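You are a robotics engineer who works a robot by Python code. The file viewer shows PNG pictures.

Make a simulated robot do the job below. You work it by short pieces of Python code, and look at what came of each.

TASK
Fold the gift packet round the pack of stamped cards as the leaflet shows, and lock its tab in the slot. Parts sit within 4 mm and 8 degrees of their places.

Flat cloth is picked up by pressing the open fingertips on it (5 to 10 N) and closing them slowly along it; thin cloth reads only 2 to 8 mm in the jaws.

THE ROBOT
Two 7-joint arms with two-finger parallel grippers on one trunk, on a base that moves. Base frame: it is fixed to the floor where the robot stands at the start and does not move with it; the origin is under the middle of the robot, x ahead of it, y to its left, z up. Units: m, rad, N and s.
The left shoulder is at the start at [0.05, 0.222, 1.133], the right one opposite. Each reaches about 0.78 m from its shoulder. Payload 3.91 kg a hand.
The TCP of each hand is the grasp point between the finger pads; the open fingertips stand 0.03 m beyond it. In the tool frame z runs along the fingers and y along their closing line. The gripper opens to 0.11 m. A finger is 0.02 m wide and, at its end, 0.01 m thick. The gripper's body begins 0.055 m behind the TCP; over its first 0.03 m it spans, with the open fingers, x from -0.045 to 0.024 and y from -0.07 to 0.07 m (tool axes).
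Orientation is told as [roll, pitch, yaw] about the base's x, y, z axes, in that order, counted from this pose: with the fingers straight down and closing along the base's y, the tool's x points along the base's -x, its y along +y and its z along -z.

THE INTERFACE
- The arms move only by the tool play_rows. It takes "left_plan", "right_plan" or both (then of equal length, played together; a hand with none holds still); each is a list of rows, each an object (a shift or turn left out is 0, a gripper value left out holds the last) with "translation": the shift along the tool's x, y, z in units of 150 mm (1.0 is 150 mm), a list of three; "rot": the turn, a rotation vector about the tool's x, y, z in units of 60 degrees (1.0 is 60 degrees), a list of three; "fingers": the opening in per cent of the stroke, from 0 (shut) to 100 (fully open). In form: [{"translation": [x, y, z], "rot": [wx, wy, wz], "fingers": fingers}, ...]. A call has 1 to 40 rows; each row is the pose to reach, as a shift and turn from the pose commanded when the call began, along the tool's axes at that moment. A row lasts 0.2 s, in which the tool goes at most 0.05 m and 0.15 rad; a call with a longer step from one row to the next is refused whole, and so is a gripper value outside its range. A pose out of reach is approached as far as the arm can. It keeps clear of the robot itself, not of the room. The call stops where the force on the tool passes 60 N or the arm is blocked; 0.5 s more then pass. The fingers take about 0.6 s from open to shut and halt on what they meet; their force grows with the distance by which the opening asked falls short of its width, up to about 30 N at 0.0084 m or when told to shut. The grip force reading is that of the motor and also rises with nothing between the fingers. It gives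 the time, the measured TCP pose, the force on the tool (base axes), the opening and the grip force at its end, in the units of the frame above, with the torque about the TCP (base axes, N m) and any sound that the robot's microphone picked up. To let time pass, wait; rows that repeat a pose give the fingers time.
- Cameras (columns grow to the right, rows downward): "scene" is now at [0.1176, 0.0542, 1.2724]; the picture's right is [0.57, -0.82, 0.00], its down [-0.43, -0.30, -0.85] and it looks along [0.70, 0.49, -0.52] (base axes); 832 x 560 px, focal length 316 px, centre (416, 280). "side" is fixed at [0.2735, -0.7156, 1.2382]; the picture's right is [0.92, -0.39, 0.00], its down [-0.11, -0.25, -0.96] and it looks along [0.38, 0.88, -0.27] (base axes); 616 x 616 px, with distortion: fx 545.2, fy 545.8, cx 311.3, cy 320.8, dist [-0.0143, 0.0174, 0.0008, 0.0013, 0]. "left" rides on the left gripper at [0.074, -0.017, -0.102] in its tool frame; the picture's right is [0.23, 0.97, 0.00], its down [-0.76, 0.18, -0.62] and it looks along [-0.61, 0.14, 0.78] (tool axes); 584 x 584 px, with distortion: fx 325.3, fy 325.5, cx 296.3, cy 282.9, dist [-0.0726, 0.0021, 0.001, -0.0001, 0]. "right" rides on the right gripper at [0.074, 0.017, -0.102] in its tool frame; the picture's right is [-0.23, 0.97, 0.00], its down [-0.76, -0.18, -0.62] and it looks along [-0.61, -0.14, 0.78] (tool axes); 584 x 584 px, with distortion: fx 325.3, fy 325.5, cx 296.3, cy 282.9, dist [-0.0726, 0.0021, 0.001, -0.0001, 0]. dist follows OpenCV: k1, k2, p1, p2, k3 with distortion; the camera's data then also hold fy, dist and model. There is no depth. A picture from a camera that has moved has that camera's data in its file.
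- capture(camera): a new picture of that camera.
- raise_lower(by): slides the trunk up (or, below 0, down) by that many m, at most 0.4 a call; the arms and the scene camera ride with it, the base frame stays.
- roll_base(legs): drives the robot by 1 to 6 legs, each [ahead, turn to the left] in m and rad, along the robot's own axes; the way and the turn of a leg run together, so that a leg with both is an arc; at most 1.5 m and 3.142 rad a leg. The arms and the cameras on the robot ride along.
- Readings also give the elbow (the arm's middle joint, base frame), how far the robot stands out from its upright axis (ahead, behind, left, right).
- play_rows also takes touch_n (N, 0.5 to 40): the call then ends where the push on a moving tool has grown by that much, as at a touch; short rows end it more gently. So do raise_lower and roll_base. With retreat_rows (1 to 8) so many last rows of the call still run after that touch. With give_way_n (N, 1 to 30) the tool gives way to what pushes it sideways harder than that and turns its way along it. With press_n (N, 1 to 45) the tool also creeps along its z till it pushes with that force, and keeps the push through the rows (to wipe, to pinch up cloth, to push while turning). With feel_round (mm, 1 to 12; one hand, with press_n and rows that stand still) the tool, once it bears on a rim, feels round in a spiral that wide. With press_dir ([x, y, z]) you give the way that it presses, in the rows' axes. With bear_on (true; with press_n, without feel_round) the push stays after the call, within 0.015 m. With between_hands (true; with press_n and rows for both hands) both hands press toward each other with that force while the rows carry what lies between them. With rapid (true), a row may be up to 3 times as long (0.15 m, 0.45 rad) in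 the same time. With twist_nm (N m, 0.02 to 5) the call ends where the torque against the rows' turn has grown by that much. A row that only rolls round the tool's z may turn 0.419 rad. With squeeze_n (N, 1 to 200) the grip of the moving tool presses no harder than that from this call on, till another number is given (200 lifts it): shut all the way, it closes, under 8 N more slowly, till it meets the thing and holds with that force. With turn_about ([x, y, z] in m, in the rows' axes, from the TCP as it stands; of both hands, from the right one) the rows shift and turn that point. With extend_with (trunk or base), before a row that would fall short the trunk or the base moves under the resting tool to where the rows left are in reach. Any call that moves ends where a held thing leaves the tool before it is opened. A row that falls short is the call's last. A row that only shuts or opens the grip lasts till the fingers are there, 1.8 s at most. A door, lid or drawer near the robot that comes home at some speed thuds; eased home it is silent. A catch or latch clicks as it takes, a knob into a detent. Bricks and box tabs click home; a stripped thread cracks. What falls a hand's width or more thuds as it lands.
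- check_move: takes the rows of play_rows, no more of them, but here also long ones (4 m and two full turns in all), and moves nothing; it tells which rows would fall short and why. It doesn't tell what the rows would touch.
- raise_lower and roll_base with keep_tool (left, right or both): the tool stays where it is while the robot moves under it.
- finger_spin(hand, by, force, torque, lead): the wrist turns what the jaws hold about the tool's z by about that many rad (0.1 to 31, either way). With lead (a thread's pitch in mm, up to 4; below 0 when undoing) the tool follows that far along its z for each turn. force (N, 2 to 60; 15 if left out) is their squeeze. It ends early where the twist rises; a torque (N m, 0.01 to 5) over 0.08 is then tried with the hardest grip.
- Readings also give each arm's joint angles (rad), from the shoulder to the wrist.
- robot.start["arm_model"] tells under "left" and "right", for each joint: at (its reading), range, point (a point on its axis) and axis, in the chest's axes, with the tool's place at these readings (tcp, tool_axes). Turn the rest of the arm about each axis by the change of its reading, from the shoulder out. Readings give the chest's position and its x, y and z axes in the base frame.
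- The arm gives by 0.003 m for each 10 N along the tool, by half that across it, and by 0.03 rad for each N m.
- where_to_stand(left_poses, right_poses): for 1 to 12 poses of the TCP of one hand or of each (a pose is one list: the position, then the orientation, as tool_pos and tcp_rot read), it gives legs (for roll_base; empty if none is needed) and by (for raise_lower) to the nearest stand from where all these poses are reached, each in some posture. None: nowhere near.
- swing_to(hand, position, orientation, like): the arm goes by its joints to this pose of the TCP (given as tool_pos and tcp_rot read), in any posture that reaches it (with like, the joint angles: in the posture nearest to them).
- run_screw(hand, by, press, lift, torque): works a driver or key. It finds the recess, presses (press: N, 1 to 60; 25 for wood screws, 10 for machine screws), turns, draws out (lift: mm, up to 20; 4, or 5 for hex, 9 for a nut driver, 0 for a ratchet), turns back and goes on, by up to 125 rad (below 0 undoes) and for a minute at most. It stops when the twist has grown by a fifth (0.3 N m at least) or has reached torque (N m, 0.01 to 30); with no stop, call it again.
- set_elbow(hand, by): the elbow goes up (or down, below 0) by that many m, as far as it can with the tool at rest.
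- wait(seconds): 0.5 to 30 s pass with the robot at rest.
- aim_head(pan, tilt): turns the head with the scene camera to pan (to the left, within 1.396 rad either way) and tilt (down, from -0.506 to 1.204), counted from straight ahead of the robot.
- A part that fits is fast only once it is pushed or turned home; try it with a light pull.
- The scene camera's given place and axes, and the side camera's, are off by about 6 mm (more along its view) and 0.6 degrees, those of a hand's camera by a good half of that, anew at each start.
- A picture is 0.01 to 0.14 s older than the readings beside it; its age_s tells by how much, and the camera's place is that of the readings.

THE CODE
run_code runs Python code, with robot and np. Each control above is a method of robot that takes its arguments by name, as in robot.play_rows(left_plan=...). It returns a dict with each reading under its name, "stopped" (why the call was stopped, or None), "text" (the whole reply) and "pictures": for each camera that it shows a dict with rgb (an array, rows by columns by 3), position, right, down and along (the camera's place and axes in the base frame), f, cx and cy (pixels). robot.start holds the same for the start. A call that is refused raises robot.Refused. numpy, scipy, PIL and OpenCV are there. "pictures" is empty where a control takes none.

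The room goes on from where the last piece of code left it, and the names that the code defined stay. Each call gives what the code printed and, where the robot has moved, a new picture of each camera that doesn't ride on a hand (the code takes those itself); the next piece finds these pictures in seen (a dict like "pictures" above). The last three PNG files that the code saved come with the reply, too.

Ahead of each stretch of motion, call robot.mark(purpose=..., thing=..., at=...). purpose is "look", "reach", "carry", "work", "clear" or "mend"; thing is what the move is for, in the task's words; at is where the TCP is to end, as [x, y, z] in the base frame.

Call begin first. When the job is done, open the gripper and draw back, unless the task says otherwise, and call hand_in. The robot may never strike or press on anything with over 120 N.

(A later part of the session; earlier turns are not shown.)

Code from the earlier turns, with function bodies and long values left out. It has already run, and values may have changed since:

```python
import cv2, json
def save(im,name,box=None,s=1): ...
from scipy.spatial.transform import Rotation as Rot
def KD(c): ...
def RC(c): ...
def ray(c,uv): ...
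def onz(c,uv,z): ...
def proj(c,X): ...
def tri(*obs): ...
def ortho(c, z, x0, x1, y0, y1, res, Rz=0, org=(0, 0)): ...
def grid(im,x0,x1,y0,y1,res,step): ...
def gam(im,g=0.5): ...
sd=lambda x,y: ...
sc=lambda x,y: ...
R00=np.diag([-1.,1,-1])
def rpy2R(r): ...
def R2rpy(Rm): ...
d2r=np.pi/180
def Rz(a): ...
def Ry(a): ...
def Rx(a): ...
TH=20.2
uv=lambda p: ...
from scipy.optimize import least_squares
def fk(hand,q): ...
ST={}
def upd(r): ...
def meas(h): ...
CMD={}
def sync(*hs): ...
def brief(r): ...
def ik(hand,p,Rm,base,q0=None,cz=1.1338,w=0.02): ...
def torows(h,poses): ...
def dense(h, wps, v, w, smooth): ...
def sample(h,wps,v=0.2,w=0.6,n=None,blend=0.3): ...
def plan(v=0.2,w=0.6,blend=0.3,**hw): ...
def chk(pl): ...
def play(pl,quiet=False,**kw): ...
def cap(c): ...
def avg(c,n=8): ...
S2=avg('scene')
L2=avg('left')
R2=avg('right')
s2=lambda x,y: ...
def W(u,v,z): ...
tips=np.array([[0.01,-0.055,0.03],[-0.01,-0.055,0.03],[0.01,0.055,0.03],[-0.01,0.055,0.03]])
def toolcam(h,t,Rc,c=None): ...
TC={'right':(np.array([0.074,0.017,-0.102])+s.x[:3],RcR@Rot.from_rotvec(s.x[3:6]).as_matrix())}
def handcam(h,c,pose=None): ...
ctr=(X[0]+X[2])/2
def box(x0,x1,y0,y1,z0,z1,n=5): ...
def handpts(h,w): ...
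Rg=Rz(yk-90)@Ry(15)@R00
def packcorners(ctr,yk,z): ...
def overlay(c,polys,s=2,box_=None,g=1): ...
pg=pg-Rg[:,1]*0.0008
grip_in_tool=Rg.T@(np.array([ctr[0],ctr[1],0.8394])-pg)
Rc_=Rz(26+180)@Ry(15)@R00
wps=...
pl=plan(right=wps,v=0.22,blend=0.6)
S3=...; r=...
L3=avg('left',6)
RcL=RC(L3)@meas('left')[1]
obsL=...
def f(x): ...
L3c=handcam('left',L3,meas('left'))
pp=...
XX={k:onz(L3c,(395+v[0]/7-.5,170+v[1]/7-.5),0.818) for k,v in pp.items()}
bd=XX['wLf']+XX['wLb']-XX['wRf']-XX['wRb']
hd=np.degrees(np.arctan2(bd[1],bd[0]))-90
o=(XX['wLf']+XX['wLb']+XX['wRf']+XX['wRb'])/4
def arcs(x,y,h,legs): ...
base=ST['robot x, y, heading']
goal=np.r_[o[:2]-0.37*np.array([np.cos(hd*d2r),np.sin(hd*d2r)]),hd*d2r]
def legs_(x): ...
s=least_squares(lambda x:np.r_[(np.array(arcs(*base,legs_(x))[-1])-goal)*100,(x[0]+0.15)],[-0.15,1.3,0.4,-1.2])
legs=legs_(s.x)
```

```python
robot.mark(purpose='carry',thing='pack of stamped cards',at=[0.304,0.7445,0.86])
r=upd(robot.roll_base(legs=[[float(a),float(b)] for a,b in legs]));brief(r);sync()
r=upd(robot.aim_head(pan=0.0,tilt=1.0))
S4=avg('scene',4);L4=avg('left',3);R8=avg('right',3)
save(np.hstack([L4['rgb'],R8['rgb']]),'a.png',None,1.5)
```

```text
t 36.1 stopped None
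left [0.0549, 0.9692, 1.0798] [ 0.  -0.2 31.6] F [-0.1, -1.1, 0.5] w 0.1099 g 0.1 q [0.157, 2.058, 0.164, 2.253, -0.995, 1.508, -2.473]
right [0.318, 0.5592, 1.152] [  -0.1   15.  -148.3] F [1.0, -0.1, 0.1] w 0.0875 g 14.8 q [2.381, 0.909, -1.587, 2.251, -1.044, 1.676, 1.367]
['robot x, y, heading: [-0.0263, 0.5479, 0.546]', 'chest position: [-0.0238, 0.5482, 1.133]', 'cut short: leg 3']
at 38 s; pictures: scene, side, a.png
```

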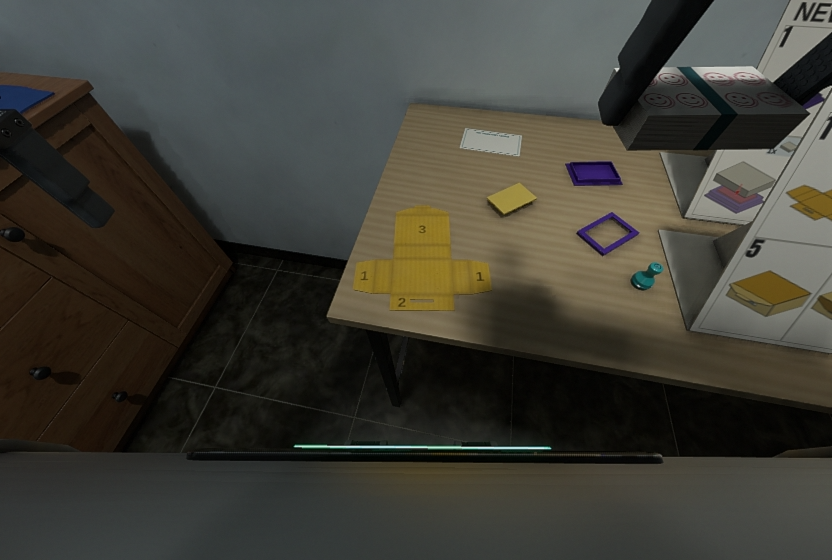

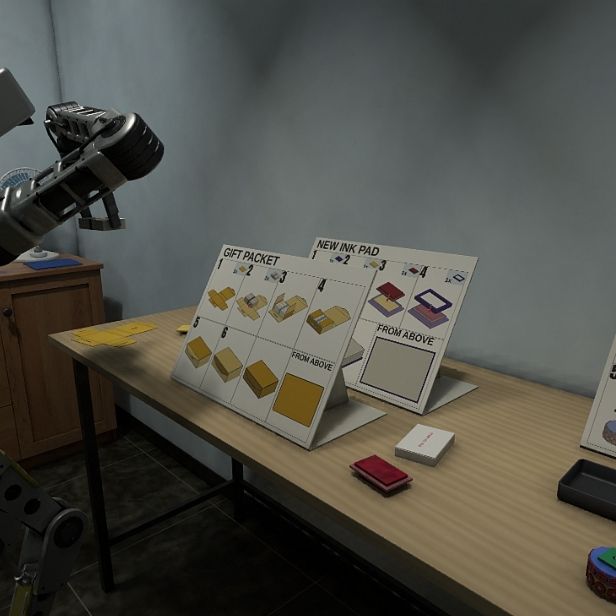

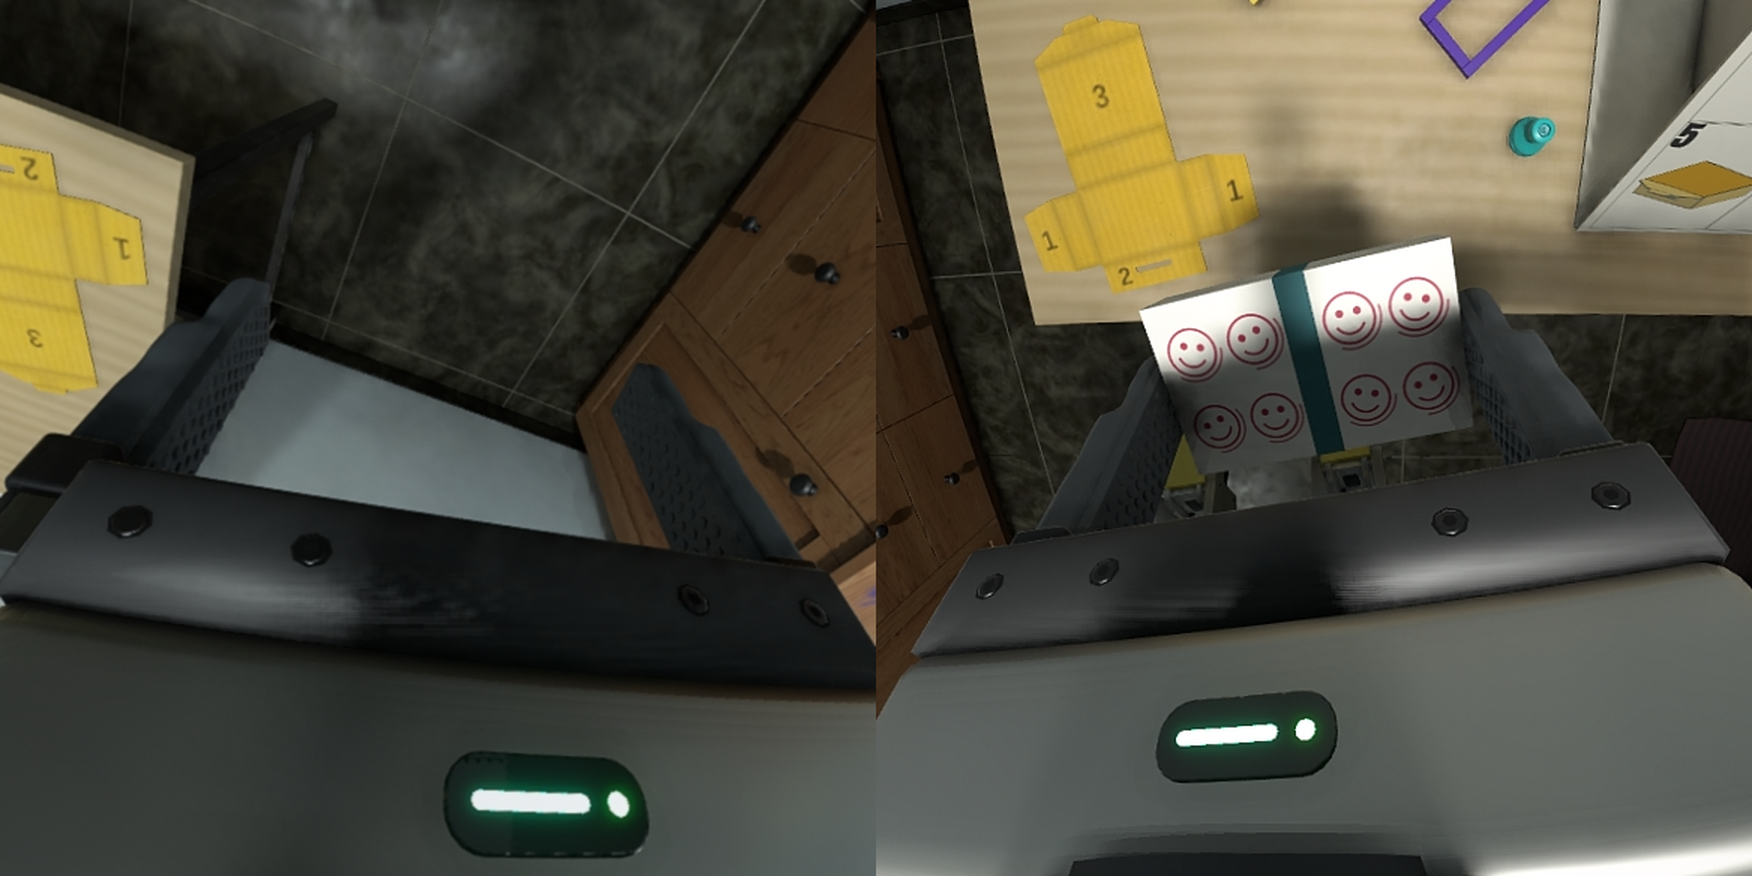

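```python
R8c=handcam('right',R8,meas('right'));L4c=handcam('left',L4,meas('left'))
save(R8['rgb'],'a.png',(95,0,195,70),12)
save(L4['rgb'],'b.png',(0,210,90,280),12)
a=(-0.08,0.16,-0.125,0.125,0.0004)
save(np.hstack([grid(ortho(c,0.818,*a,hd*d2r,o[:2]),*a,0.04) for c in(R8c,L4c,S4)]),'c.png')
```

```text
at 38 s; pictures: a.png, b.png, c.png
```

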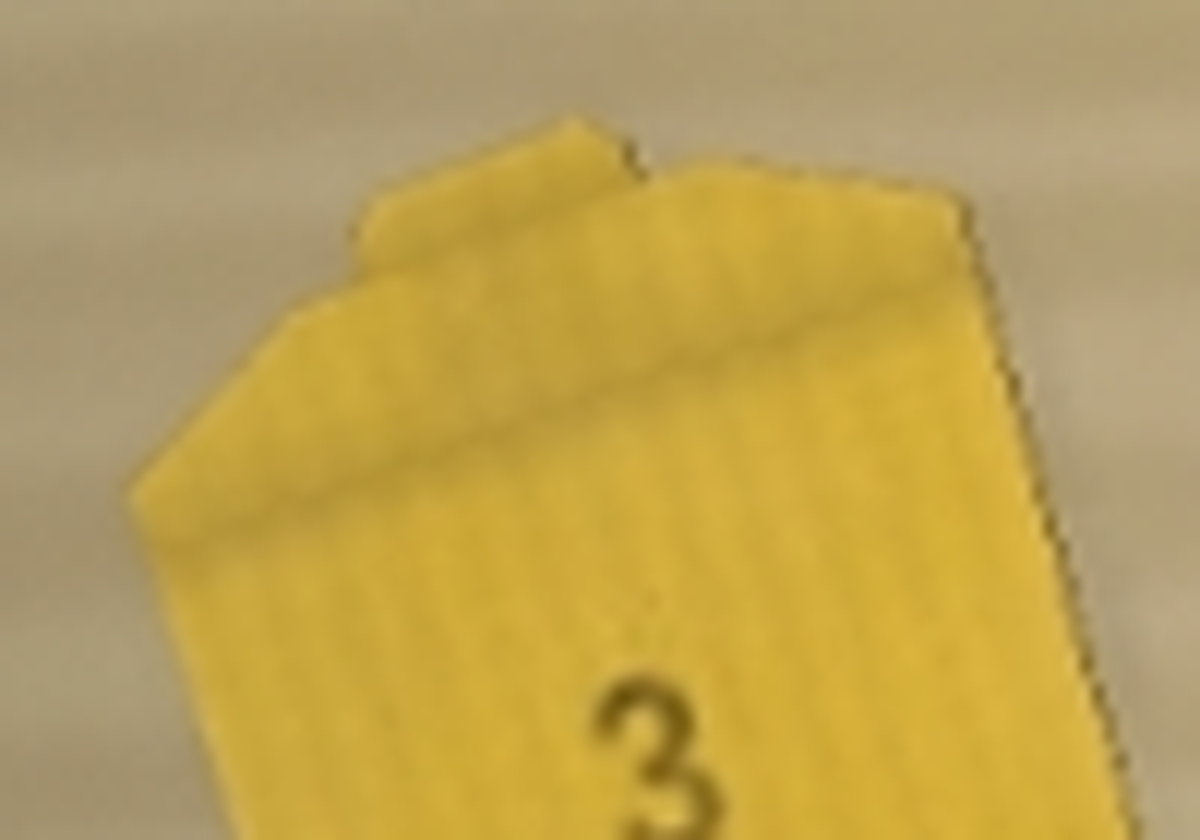

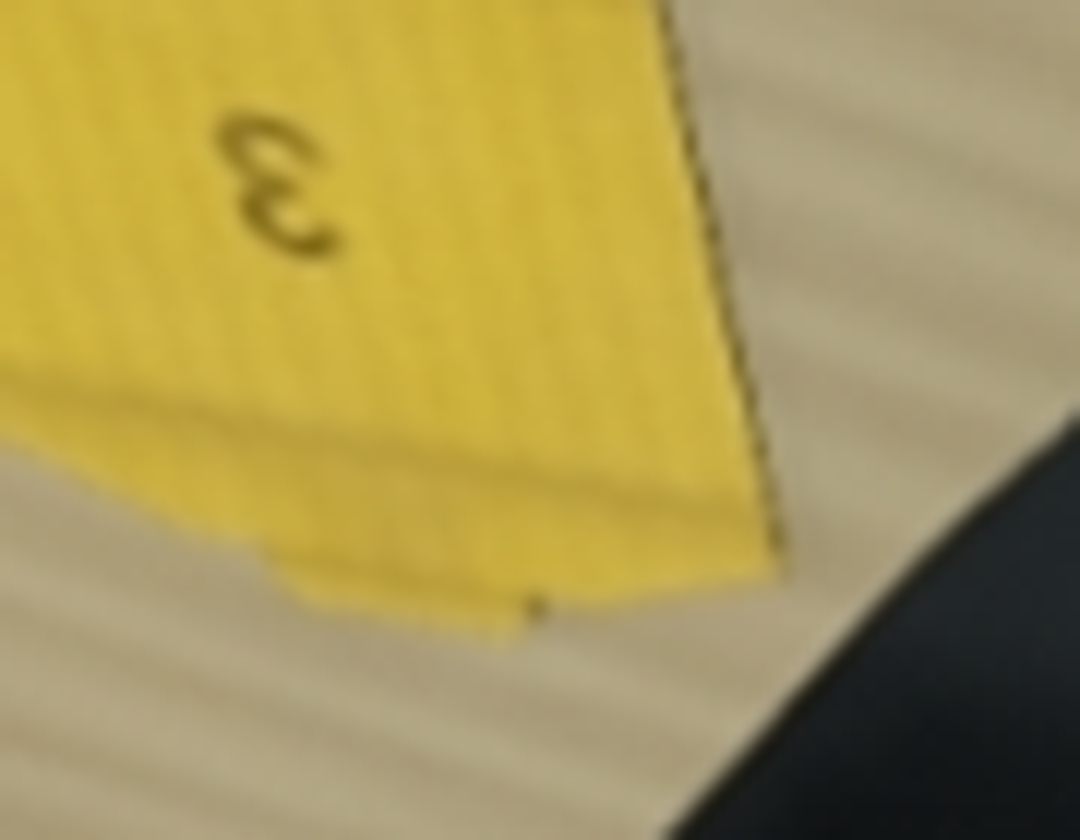

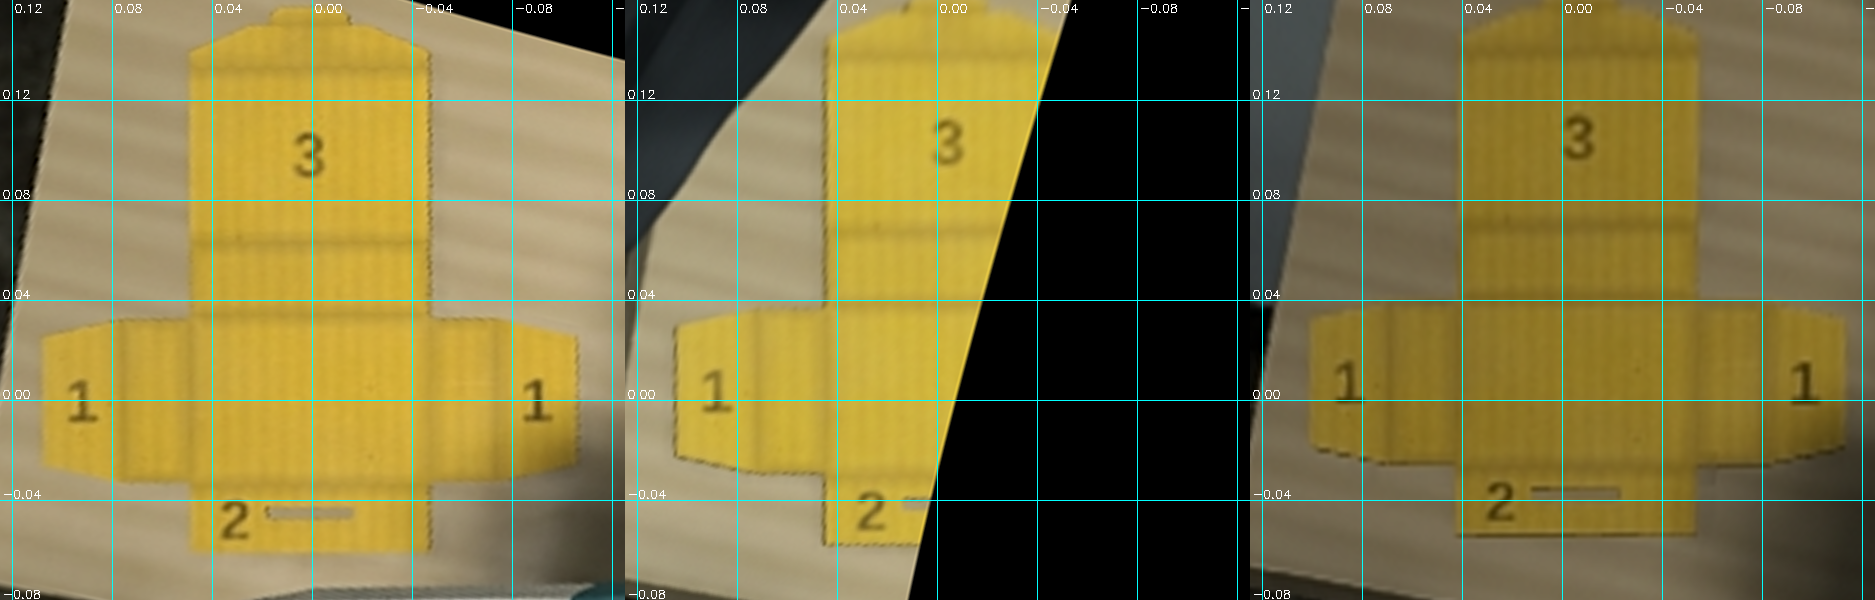

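```python
def planeview(c,org,ex,ey,w,h,res):
    xs=np.arange(0,w,res);ys=np.arange(0,h,res);X,Y=np.meshgrid(xs,ys)
    Wp=org+X[...,None]*ex+Y[...,None]*ey
    q=proj(c,Wp.reshape(-1,3)).reshape(*X.shape,2).astype('f')
    return cv2.remap(c['rgb'],q[...,0],q[...,1],cv2.INTER_CUBIC)
TLc=W(0.662,0.215,1.083);ex=W(0,-1,0);ey=W(-0.131,0,-0.265);ey/=np.linalg.norm(ey)
im=planeview(R2,TLc+ex*0.10+ey*0.04,ex,ey,0.34,0.13,0.0002)
im2=planeview(S2,TLc+ex*0.10+ey*0.04,ex,ey,0.34,0.13,0.0002)
save(np.vstack([gam(im,.7),gam(im2,.6)]),'a.png')
im=planeview(L2,TLc+ex*0.0+ey*0.17,ex,ey,0.22,0.13,0.00015)
im2=planeview(S3,TLc+ex*0.0+ey*0.17,ex,ey,0.22,0.13,0.00015)
save(np.vstack([gam(im,.9),gam(im2,.6)]),'b.png')
```

```text
at 38 s; pictures: a.png, b.png
```

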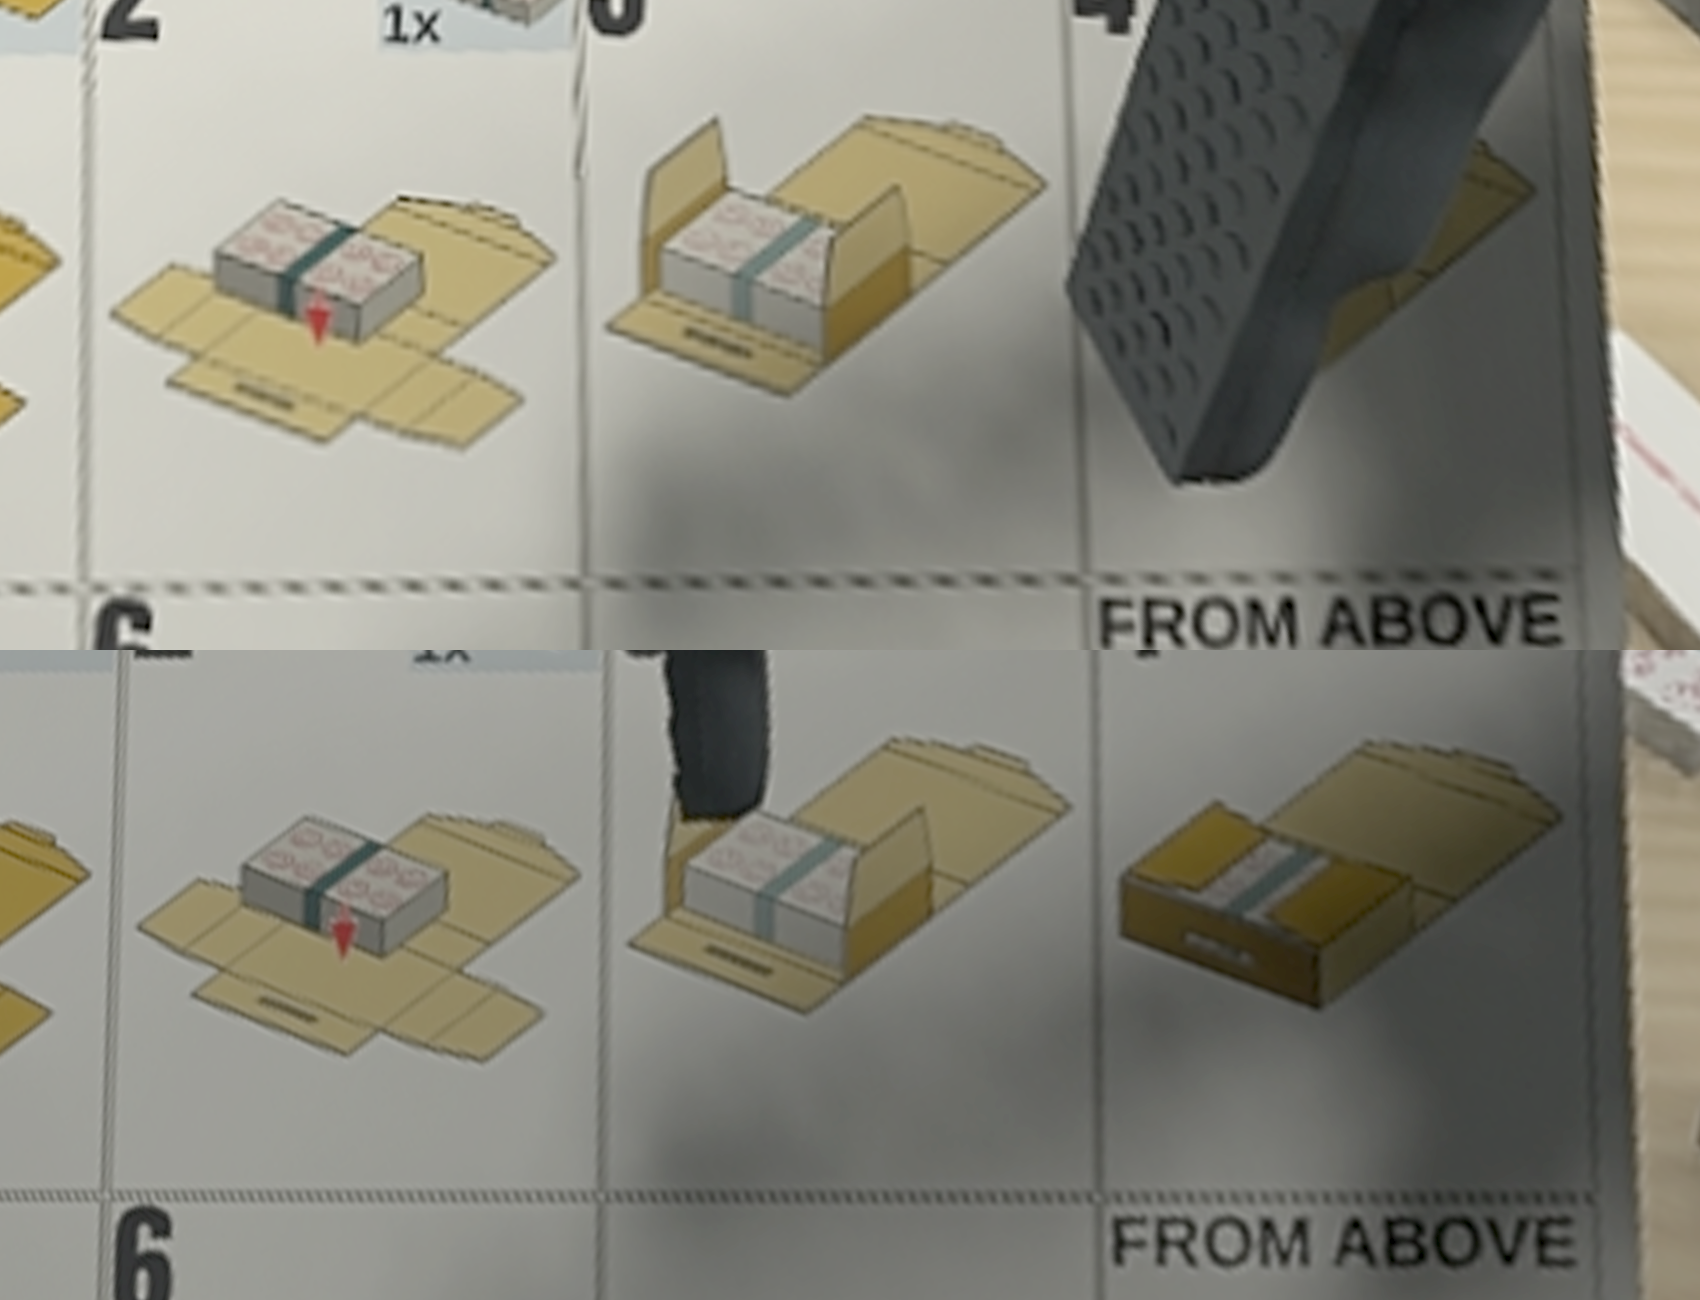

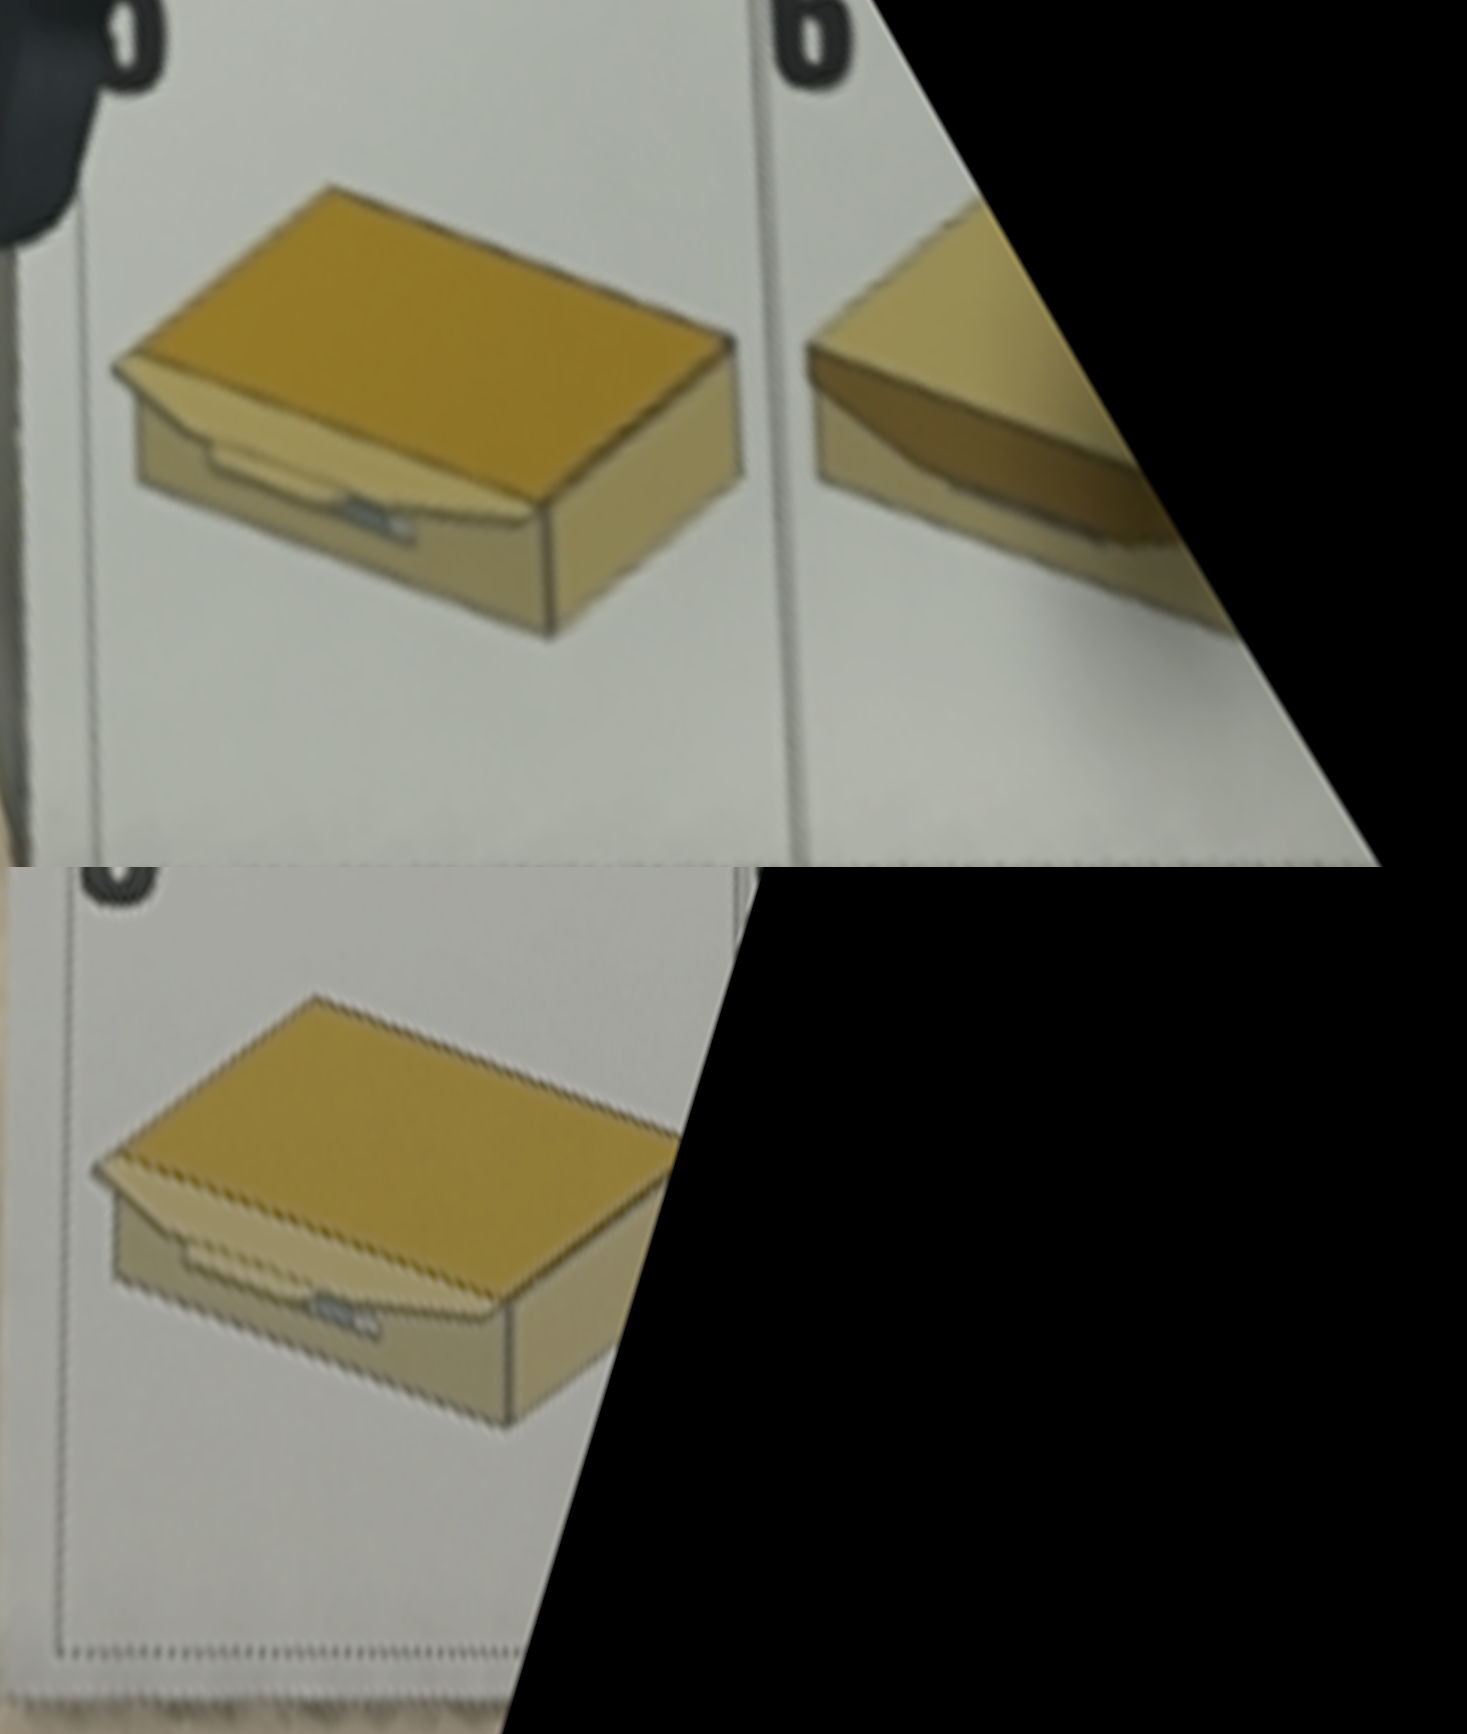

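```python
ZT=0.818
O=np.array([o[0],o[1],ZT]);HD=hd
def PF(a,b,z): return O+Rz(HD)@np.array([a,b,z])/1000
def toPF(p): return (np.array(p)-O)@Rz(HD)*1000
Rp=Rz(HD+180)@Ry(15)@R00
pplace=PF(-0.3,0.8,22)-Rp@grip_in_tool
print(grip_in_tool,toPF(pplace))
pl=plan(right=[(pplace+[0,0,0.11]+Rz(HD)@[0,-0.02,0],Rp),(pplace+[0,0,0.03],Rp,None,0.12)],v=0.22,blend=0.6)
r=chk(pl)
robot.mark(purpose='carry',thing='pack of stamped cards',at=[float(x) for x in pplace])
if 'every row' in r['text']:
    r=play(pl)
    R9=avg('right',4);R9c=handcam('right',R9)
    save(R9['rgb'],'a.png',None,2)
    a=(-0.08,0.16,-0.125,0.125,0.0002)
    save(grid(ortho(R9c,0.818,*a,HD*d2r,O[:2]),*a,0.04),'b.png')
```

```text
[0.0023 0.0008 0.0154] [-6.5117  1.6    36.2822]
n 13 every row is in reach
t 40.9 stopped None
left [0.0553, 0.9693, 1.0797] [ 0.  -0.2 31.6] F [0.4, 0.3, -1.1] w 0.1099 g 0.0 q [0.157, 2.056, 0.162, 2.253, -0.995, 1.508, -2.473]
right [0.2986, 0.7421, 0.884] [  -0.1   15.  -149. ] F [-0.4, -0.2, -1.4] w 0.0875 g 15.1 q [1.789, 0.199, -2.007, 1.96, -1.792, 1.178, 1.82]
["right joints allow a turn about the tool's z of: [1.222, -4.712]", 'robot x, y, heading: [-0.0262, 0.548, 0.546]', 'chest position: [-0.0223, 0.5488, 1.1336]']
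at 41 s; pictures: scene, side, a.png, b.png
```

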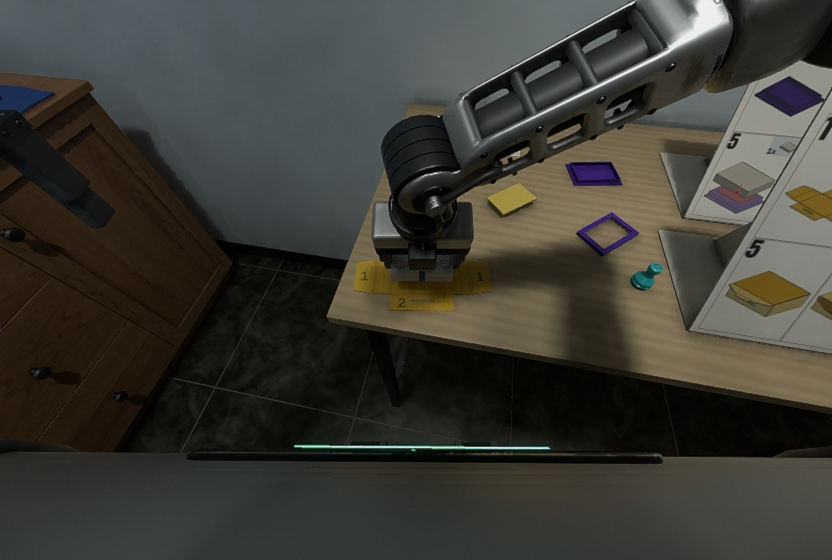

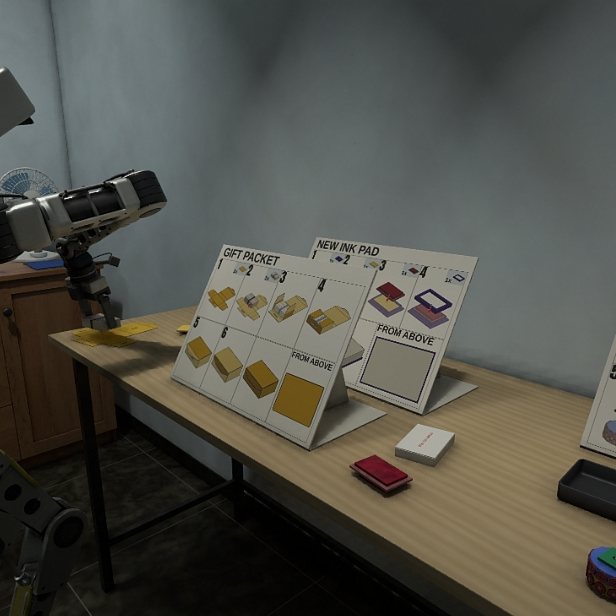

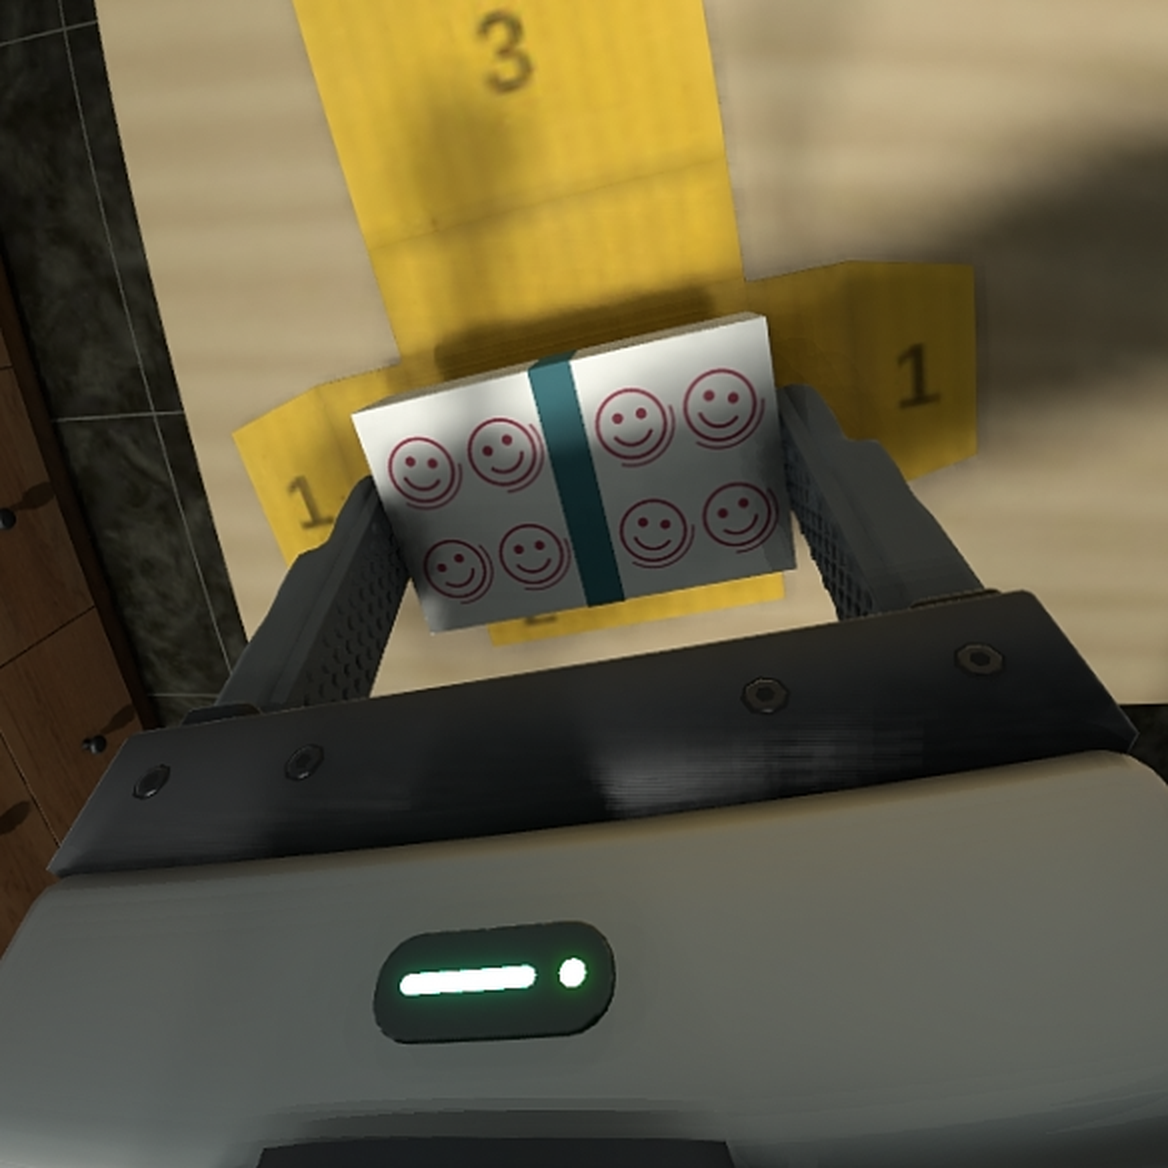

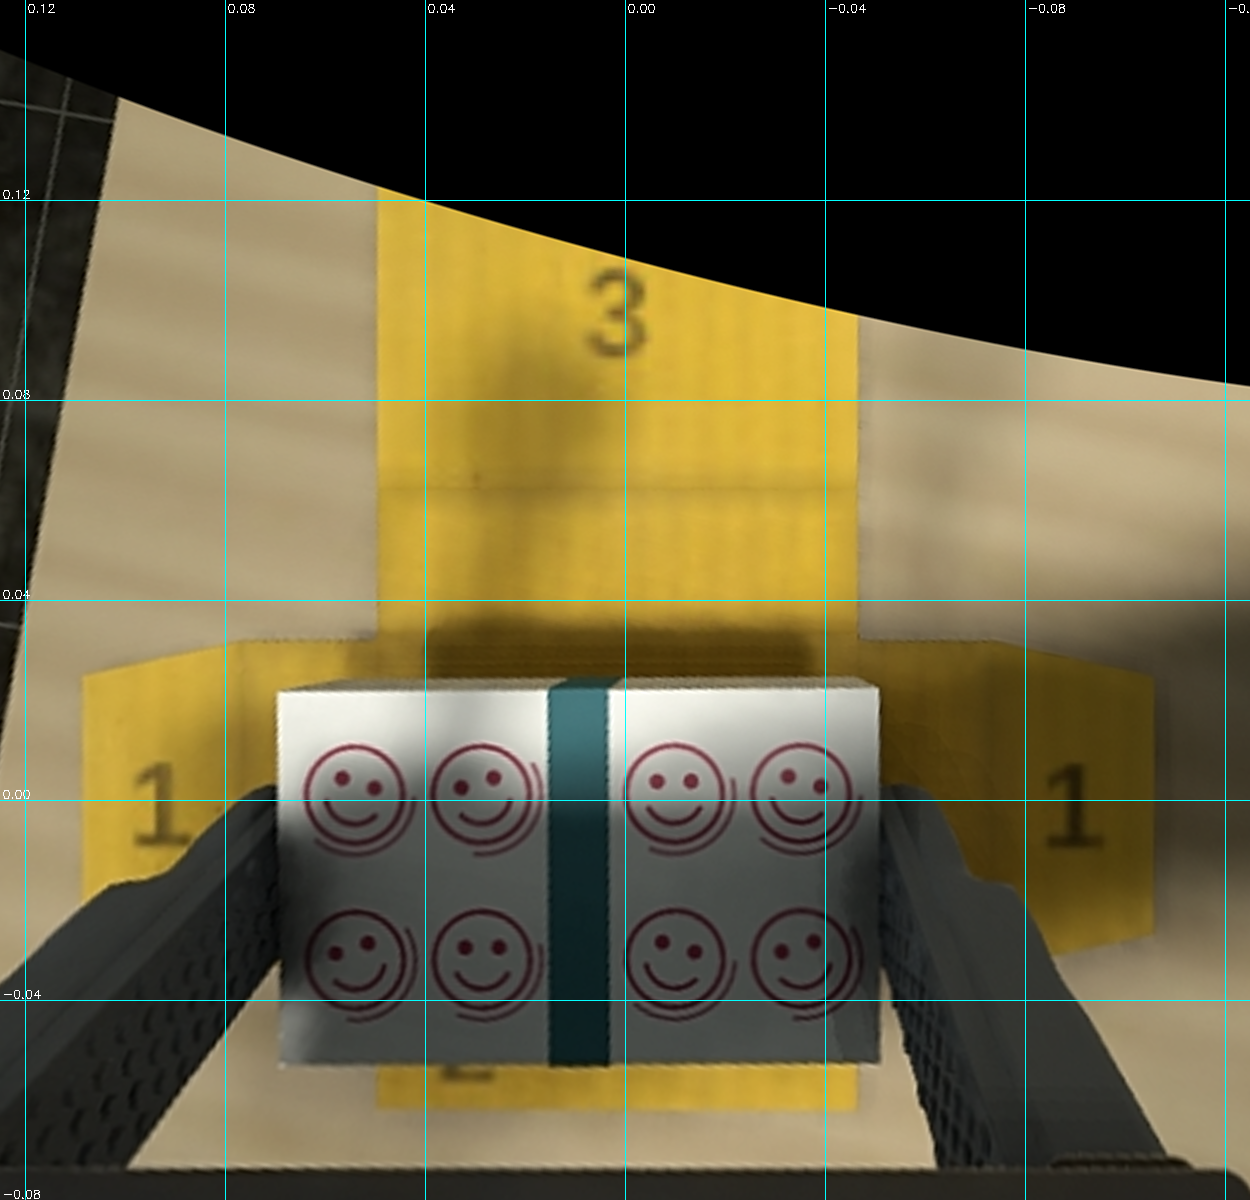

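```python
cam=toPF(R9c['position']);print(cam)
k=120.2/88.0;pc_=cam+(np.array([(22.2-53)/2,(69.4-50.8)/2,0])-cam)/k;print('pack top centre now',pc_)
O=PF(-1.0,1.4,0);pc_-=[-1.0,1.4,0];print(pc_)
p,Rm=CMD['right']
tgt=p+Rz(HD)@np.array([-pc_[0],-pc_[1],0])/1000
r=play(plan(right=[(tgt+[0,0,-0.022],Rm,None,0.08)],blend=0.2),quiet=True)
r=play(plan(right=[(tgt+[0,0,-0.036],Rm,None,0.012)],blend=0.0),touch_n=2.5)
print(toPF(meas('right')[0]),toPF(tgt))
R10=avg('right',4);R10c=handcam('right',R10,meas('right'))
a=(-0.08,0.10,-0.125,0.125,0.0002)
save(grid(ortho(R10c,0.818,*a,HD*d2r,O[:2]),*a,0.04),'b.png')
save(R10['rgb'],'a.png',None,2)
```

```text
[ 37.9567 -17.8056 185.2925]
pack top centre now [-1.1064  2.0388 49.6374]
[-0.1064  0.6388 49.6374]
t 43.6 stopped stopped in row 4 (right hand): the force on the tool changed by as much as was asked; the commanded pose now lies on the row's line, as far along as the tool got
left [0.0552, 0.9693, 1.0797] [ 0.  -0.2 31.6] F [-1.5, -0.1, 1.1] w 0.1099 g 0.1 q [0.155, 2.056, 0.162, 2.253, -0.995, 1.508, -2.473]
right [0.2991, 0.7434, 0.8568] [  -0.1   15.  -148.9] F [0.2, 0.4, -0.3] w 0.0875 g 14.8 q [1.728, 0.18, -2.047, 1.929, -1.861, 1.152, 1.841]
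["right joints allow a turn about the tool's z of: [1.222, -4.887]", 'robot x, y, heading: [-0.0262, 0.548, 0.546]', 'chest position: [-0.0224, 0.5487, 1.1336]', "stopped in row 4 (right hand): the force on the tool changed by as much as was asked; the commanded pose now lies on the row's line, as far along as the tool got"]
[-4.0417  0.4121 38.8   ] [-5.4052 -0.4388 66.2822]
at 44 s; pictures: scene, side, b.png, a.png
```

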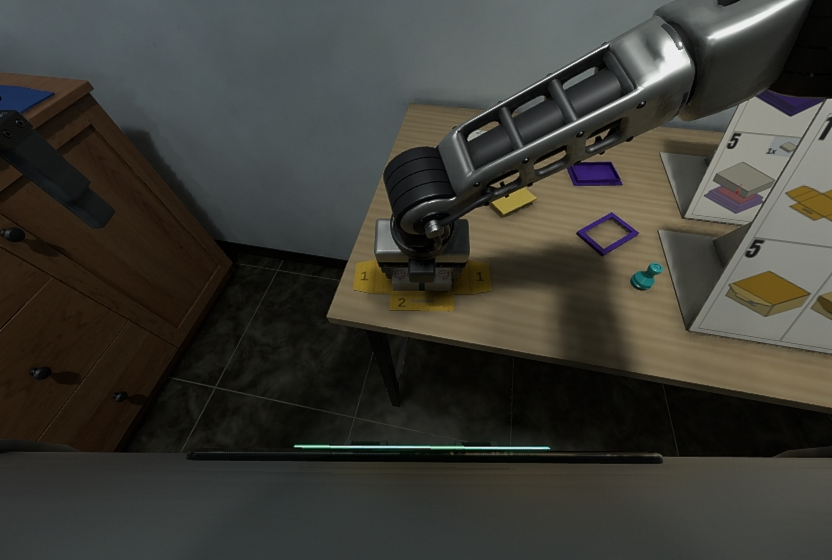

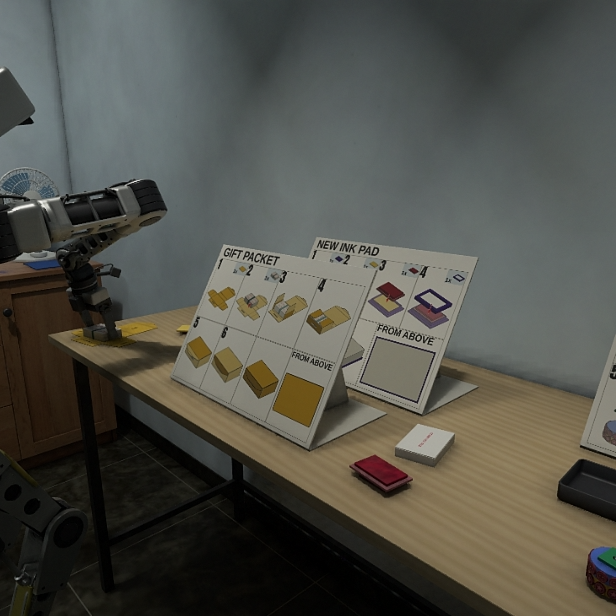

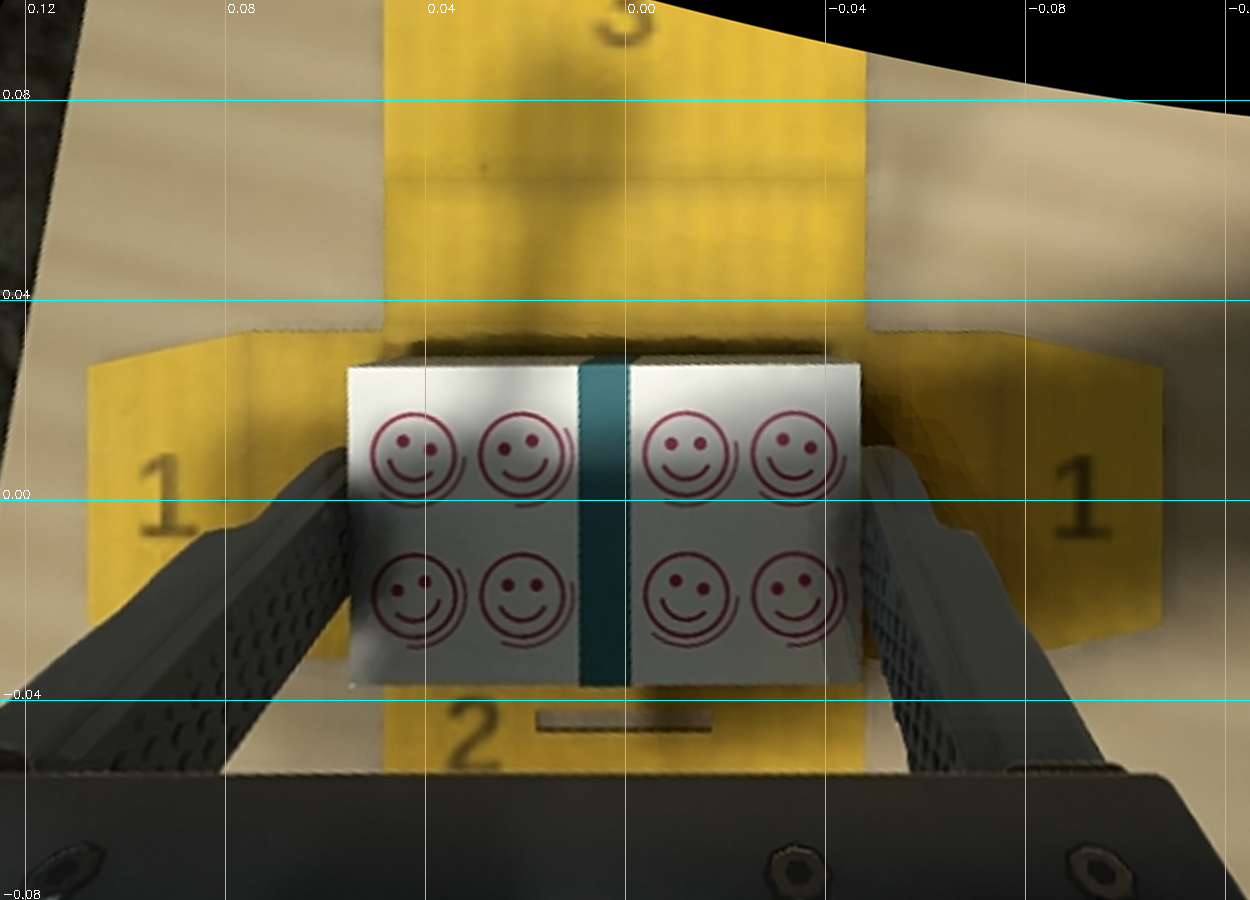

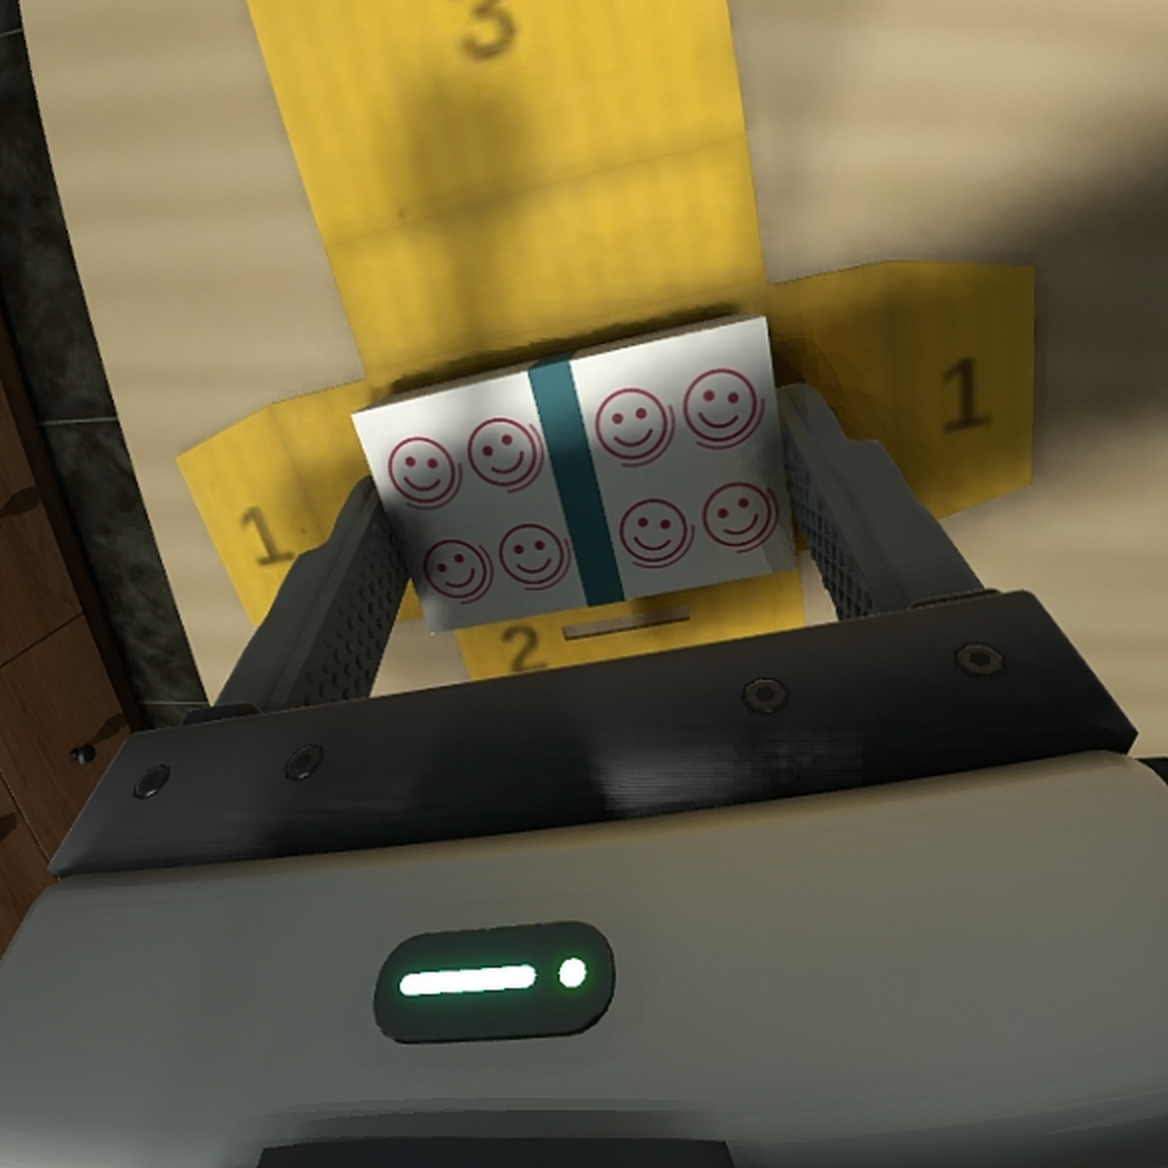

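```python
CMD['right']=(np.array([tgt[0],tgt[1],meas('right')[0][2]]),Rm)
def ori(cam,ld=0,lean=0):
    ax=Rz(ld+90)@np.array([1.,0,0])
    return Rz(HD)@Rot.from_rotvec(ax*lean*d2r).as_matrix()@Rz(cam+180)@R00
def at(Rm,a,b,z,loc=(0,0,30)):
    return PF(a,b,z)-Rm@np.array(loc)/1000
print(Rz(-HD)@ori(0,180,15),Rz(-HD)@Rp)
def chkw(h,wps):
    r=robot.check_move(**{h+'_plan':torows(h,[(w[0],w[1],None) for w in wps])});print(h,r['text'])
for sgn,h in((-1,'right'),(1,'left')):
  for cam in(90*sgn,-90*sgn):
    out=cam==90*sgn
    Ra=ori(cam);lean=15 if out else 35;Rb=ori(cam,90*sgn,lean)
    if h=='left':
        pre=[(at(ori(-90),-50,200,150),ori(-90))]
        if out: pre+=[(at(ori(0),-20,150,100),ori(0))]
    else: pre=[(CMD[h][0]+[0,0,.05],CMD[h][1])]
    print('camera',cam)
    chkw(h,pre+[(at(Ra,0,sgn*97,50),Ra),(at(Ra,0,sgn*97,0),Ra),(at(Ra,0,sgn*85,35),Ra),(at(Rb,0,sgn*58,48),Rb),(at(Rb,0,sgn*35,25),Rb)])
```

```text
[[ 0.9659 -0.      0.2588]
 [-0.     -1.     -0.    ]
 [ 0.2588  0.     -0.9659]] [[ 0.9659 -0.      0.2588]
 [-0.     -1.     -0.    ]
 [ 0.2588  0.     -0.9659]]
camera -90
right every row is in reach
camera 90
right every row is in reach
camera 90
left left hand would fall short: row 3, 4, 5, 6, 7 (row 3: the arm would meet the other arm; short by 0.046 m and 2.862 rad; another posture of the arm reaches the last pose; with extend_with the robot looks for a place from which the rows are in reach)
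camera -90
left left hand would fall short: row 2, 3, 4, 5, 6 (row 2: joint 1, 2 at its end (1 is at the shoulder); short by 0.033 m and 0.0 rad; another posture of the arm reaches the last pose; with extend_with the robot looks for a place from which the rows are in reach)
at 44 s; pictures: scene, side
```

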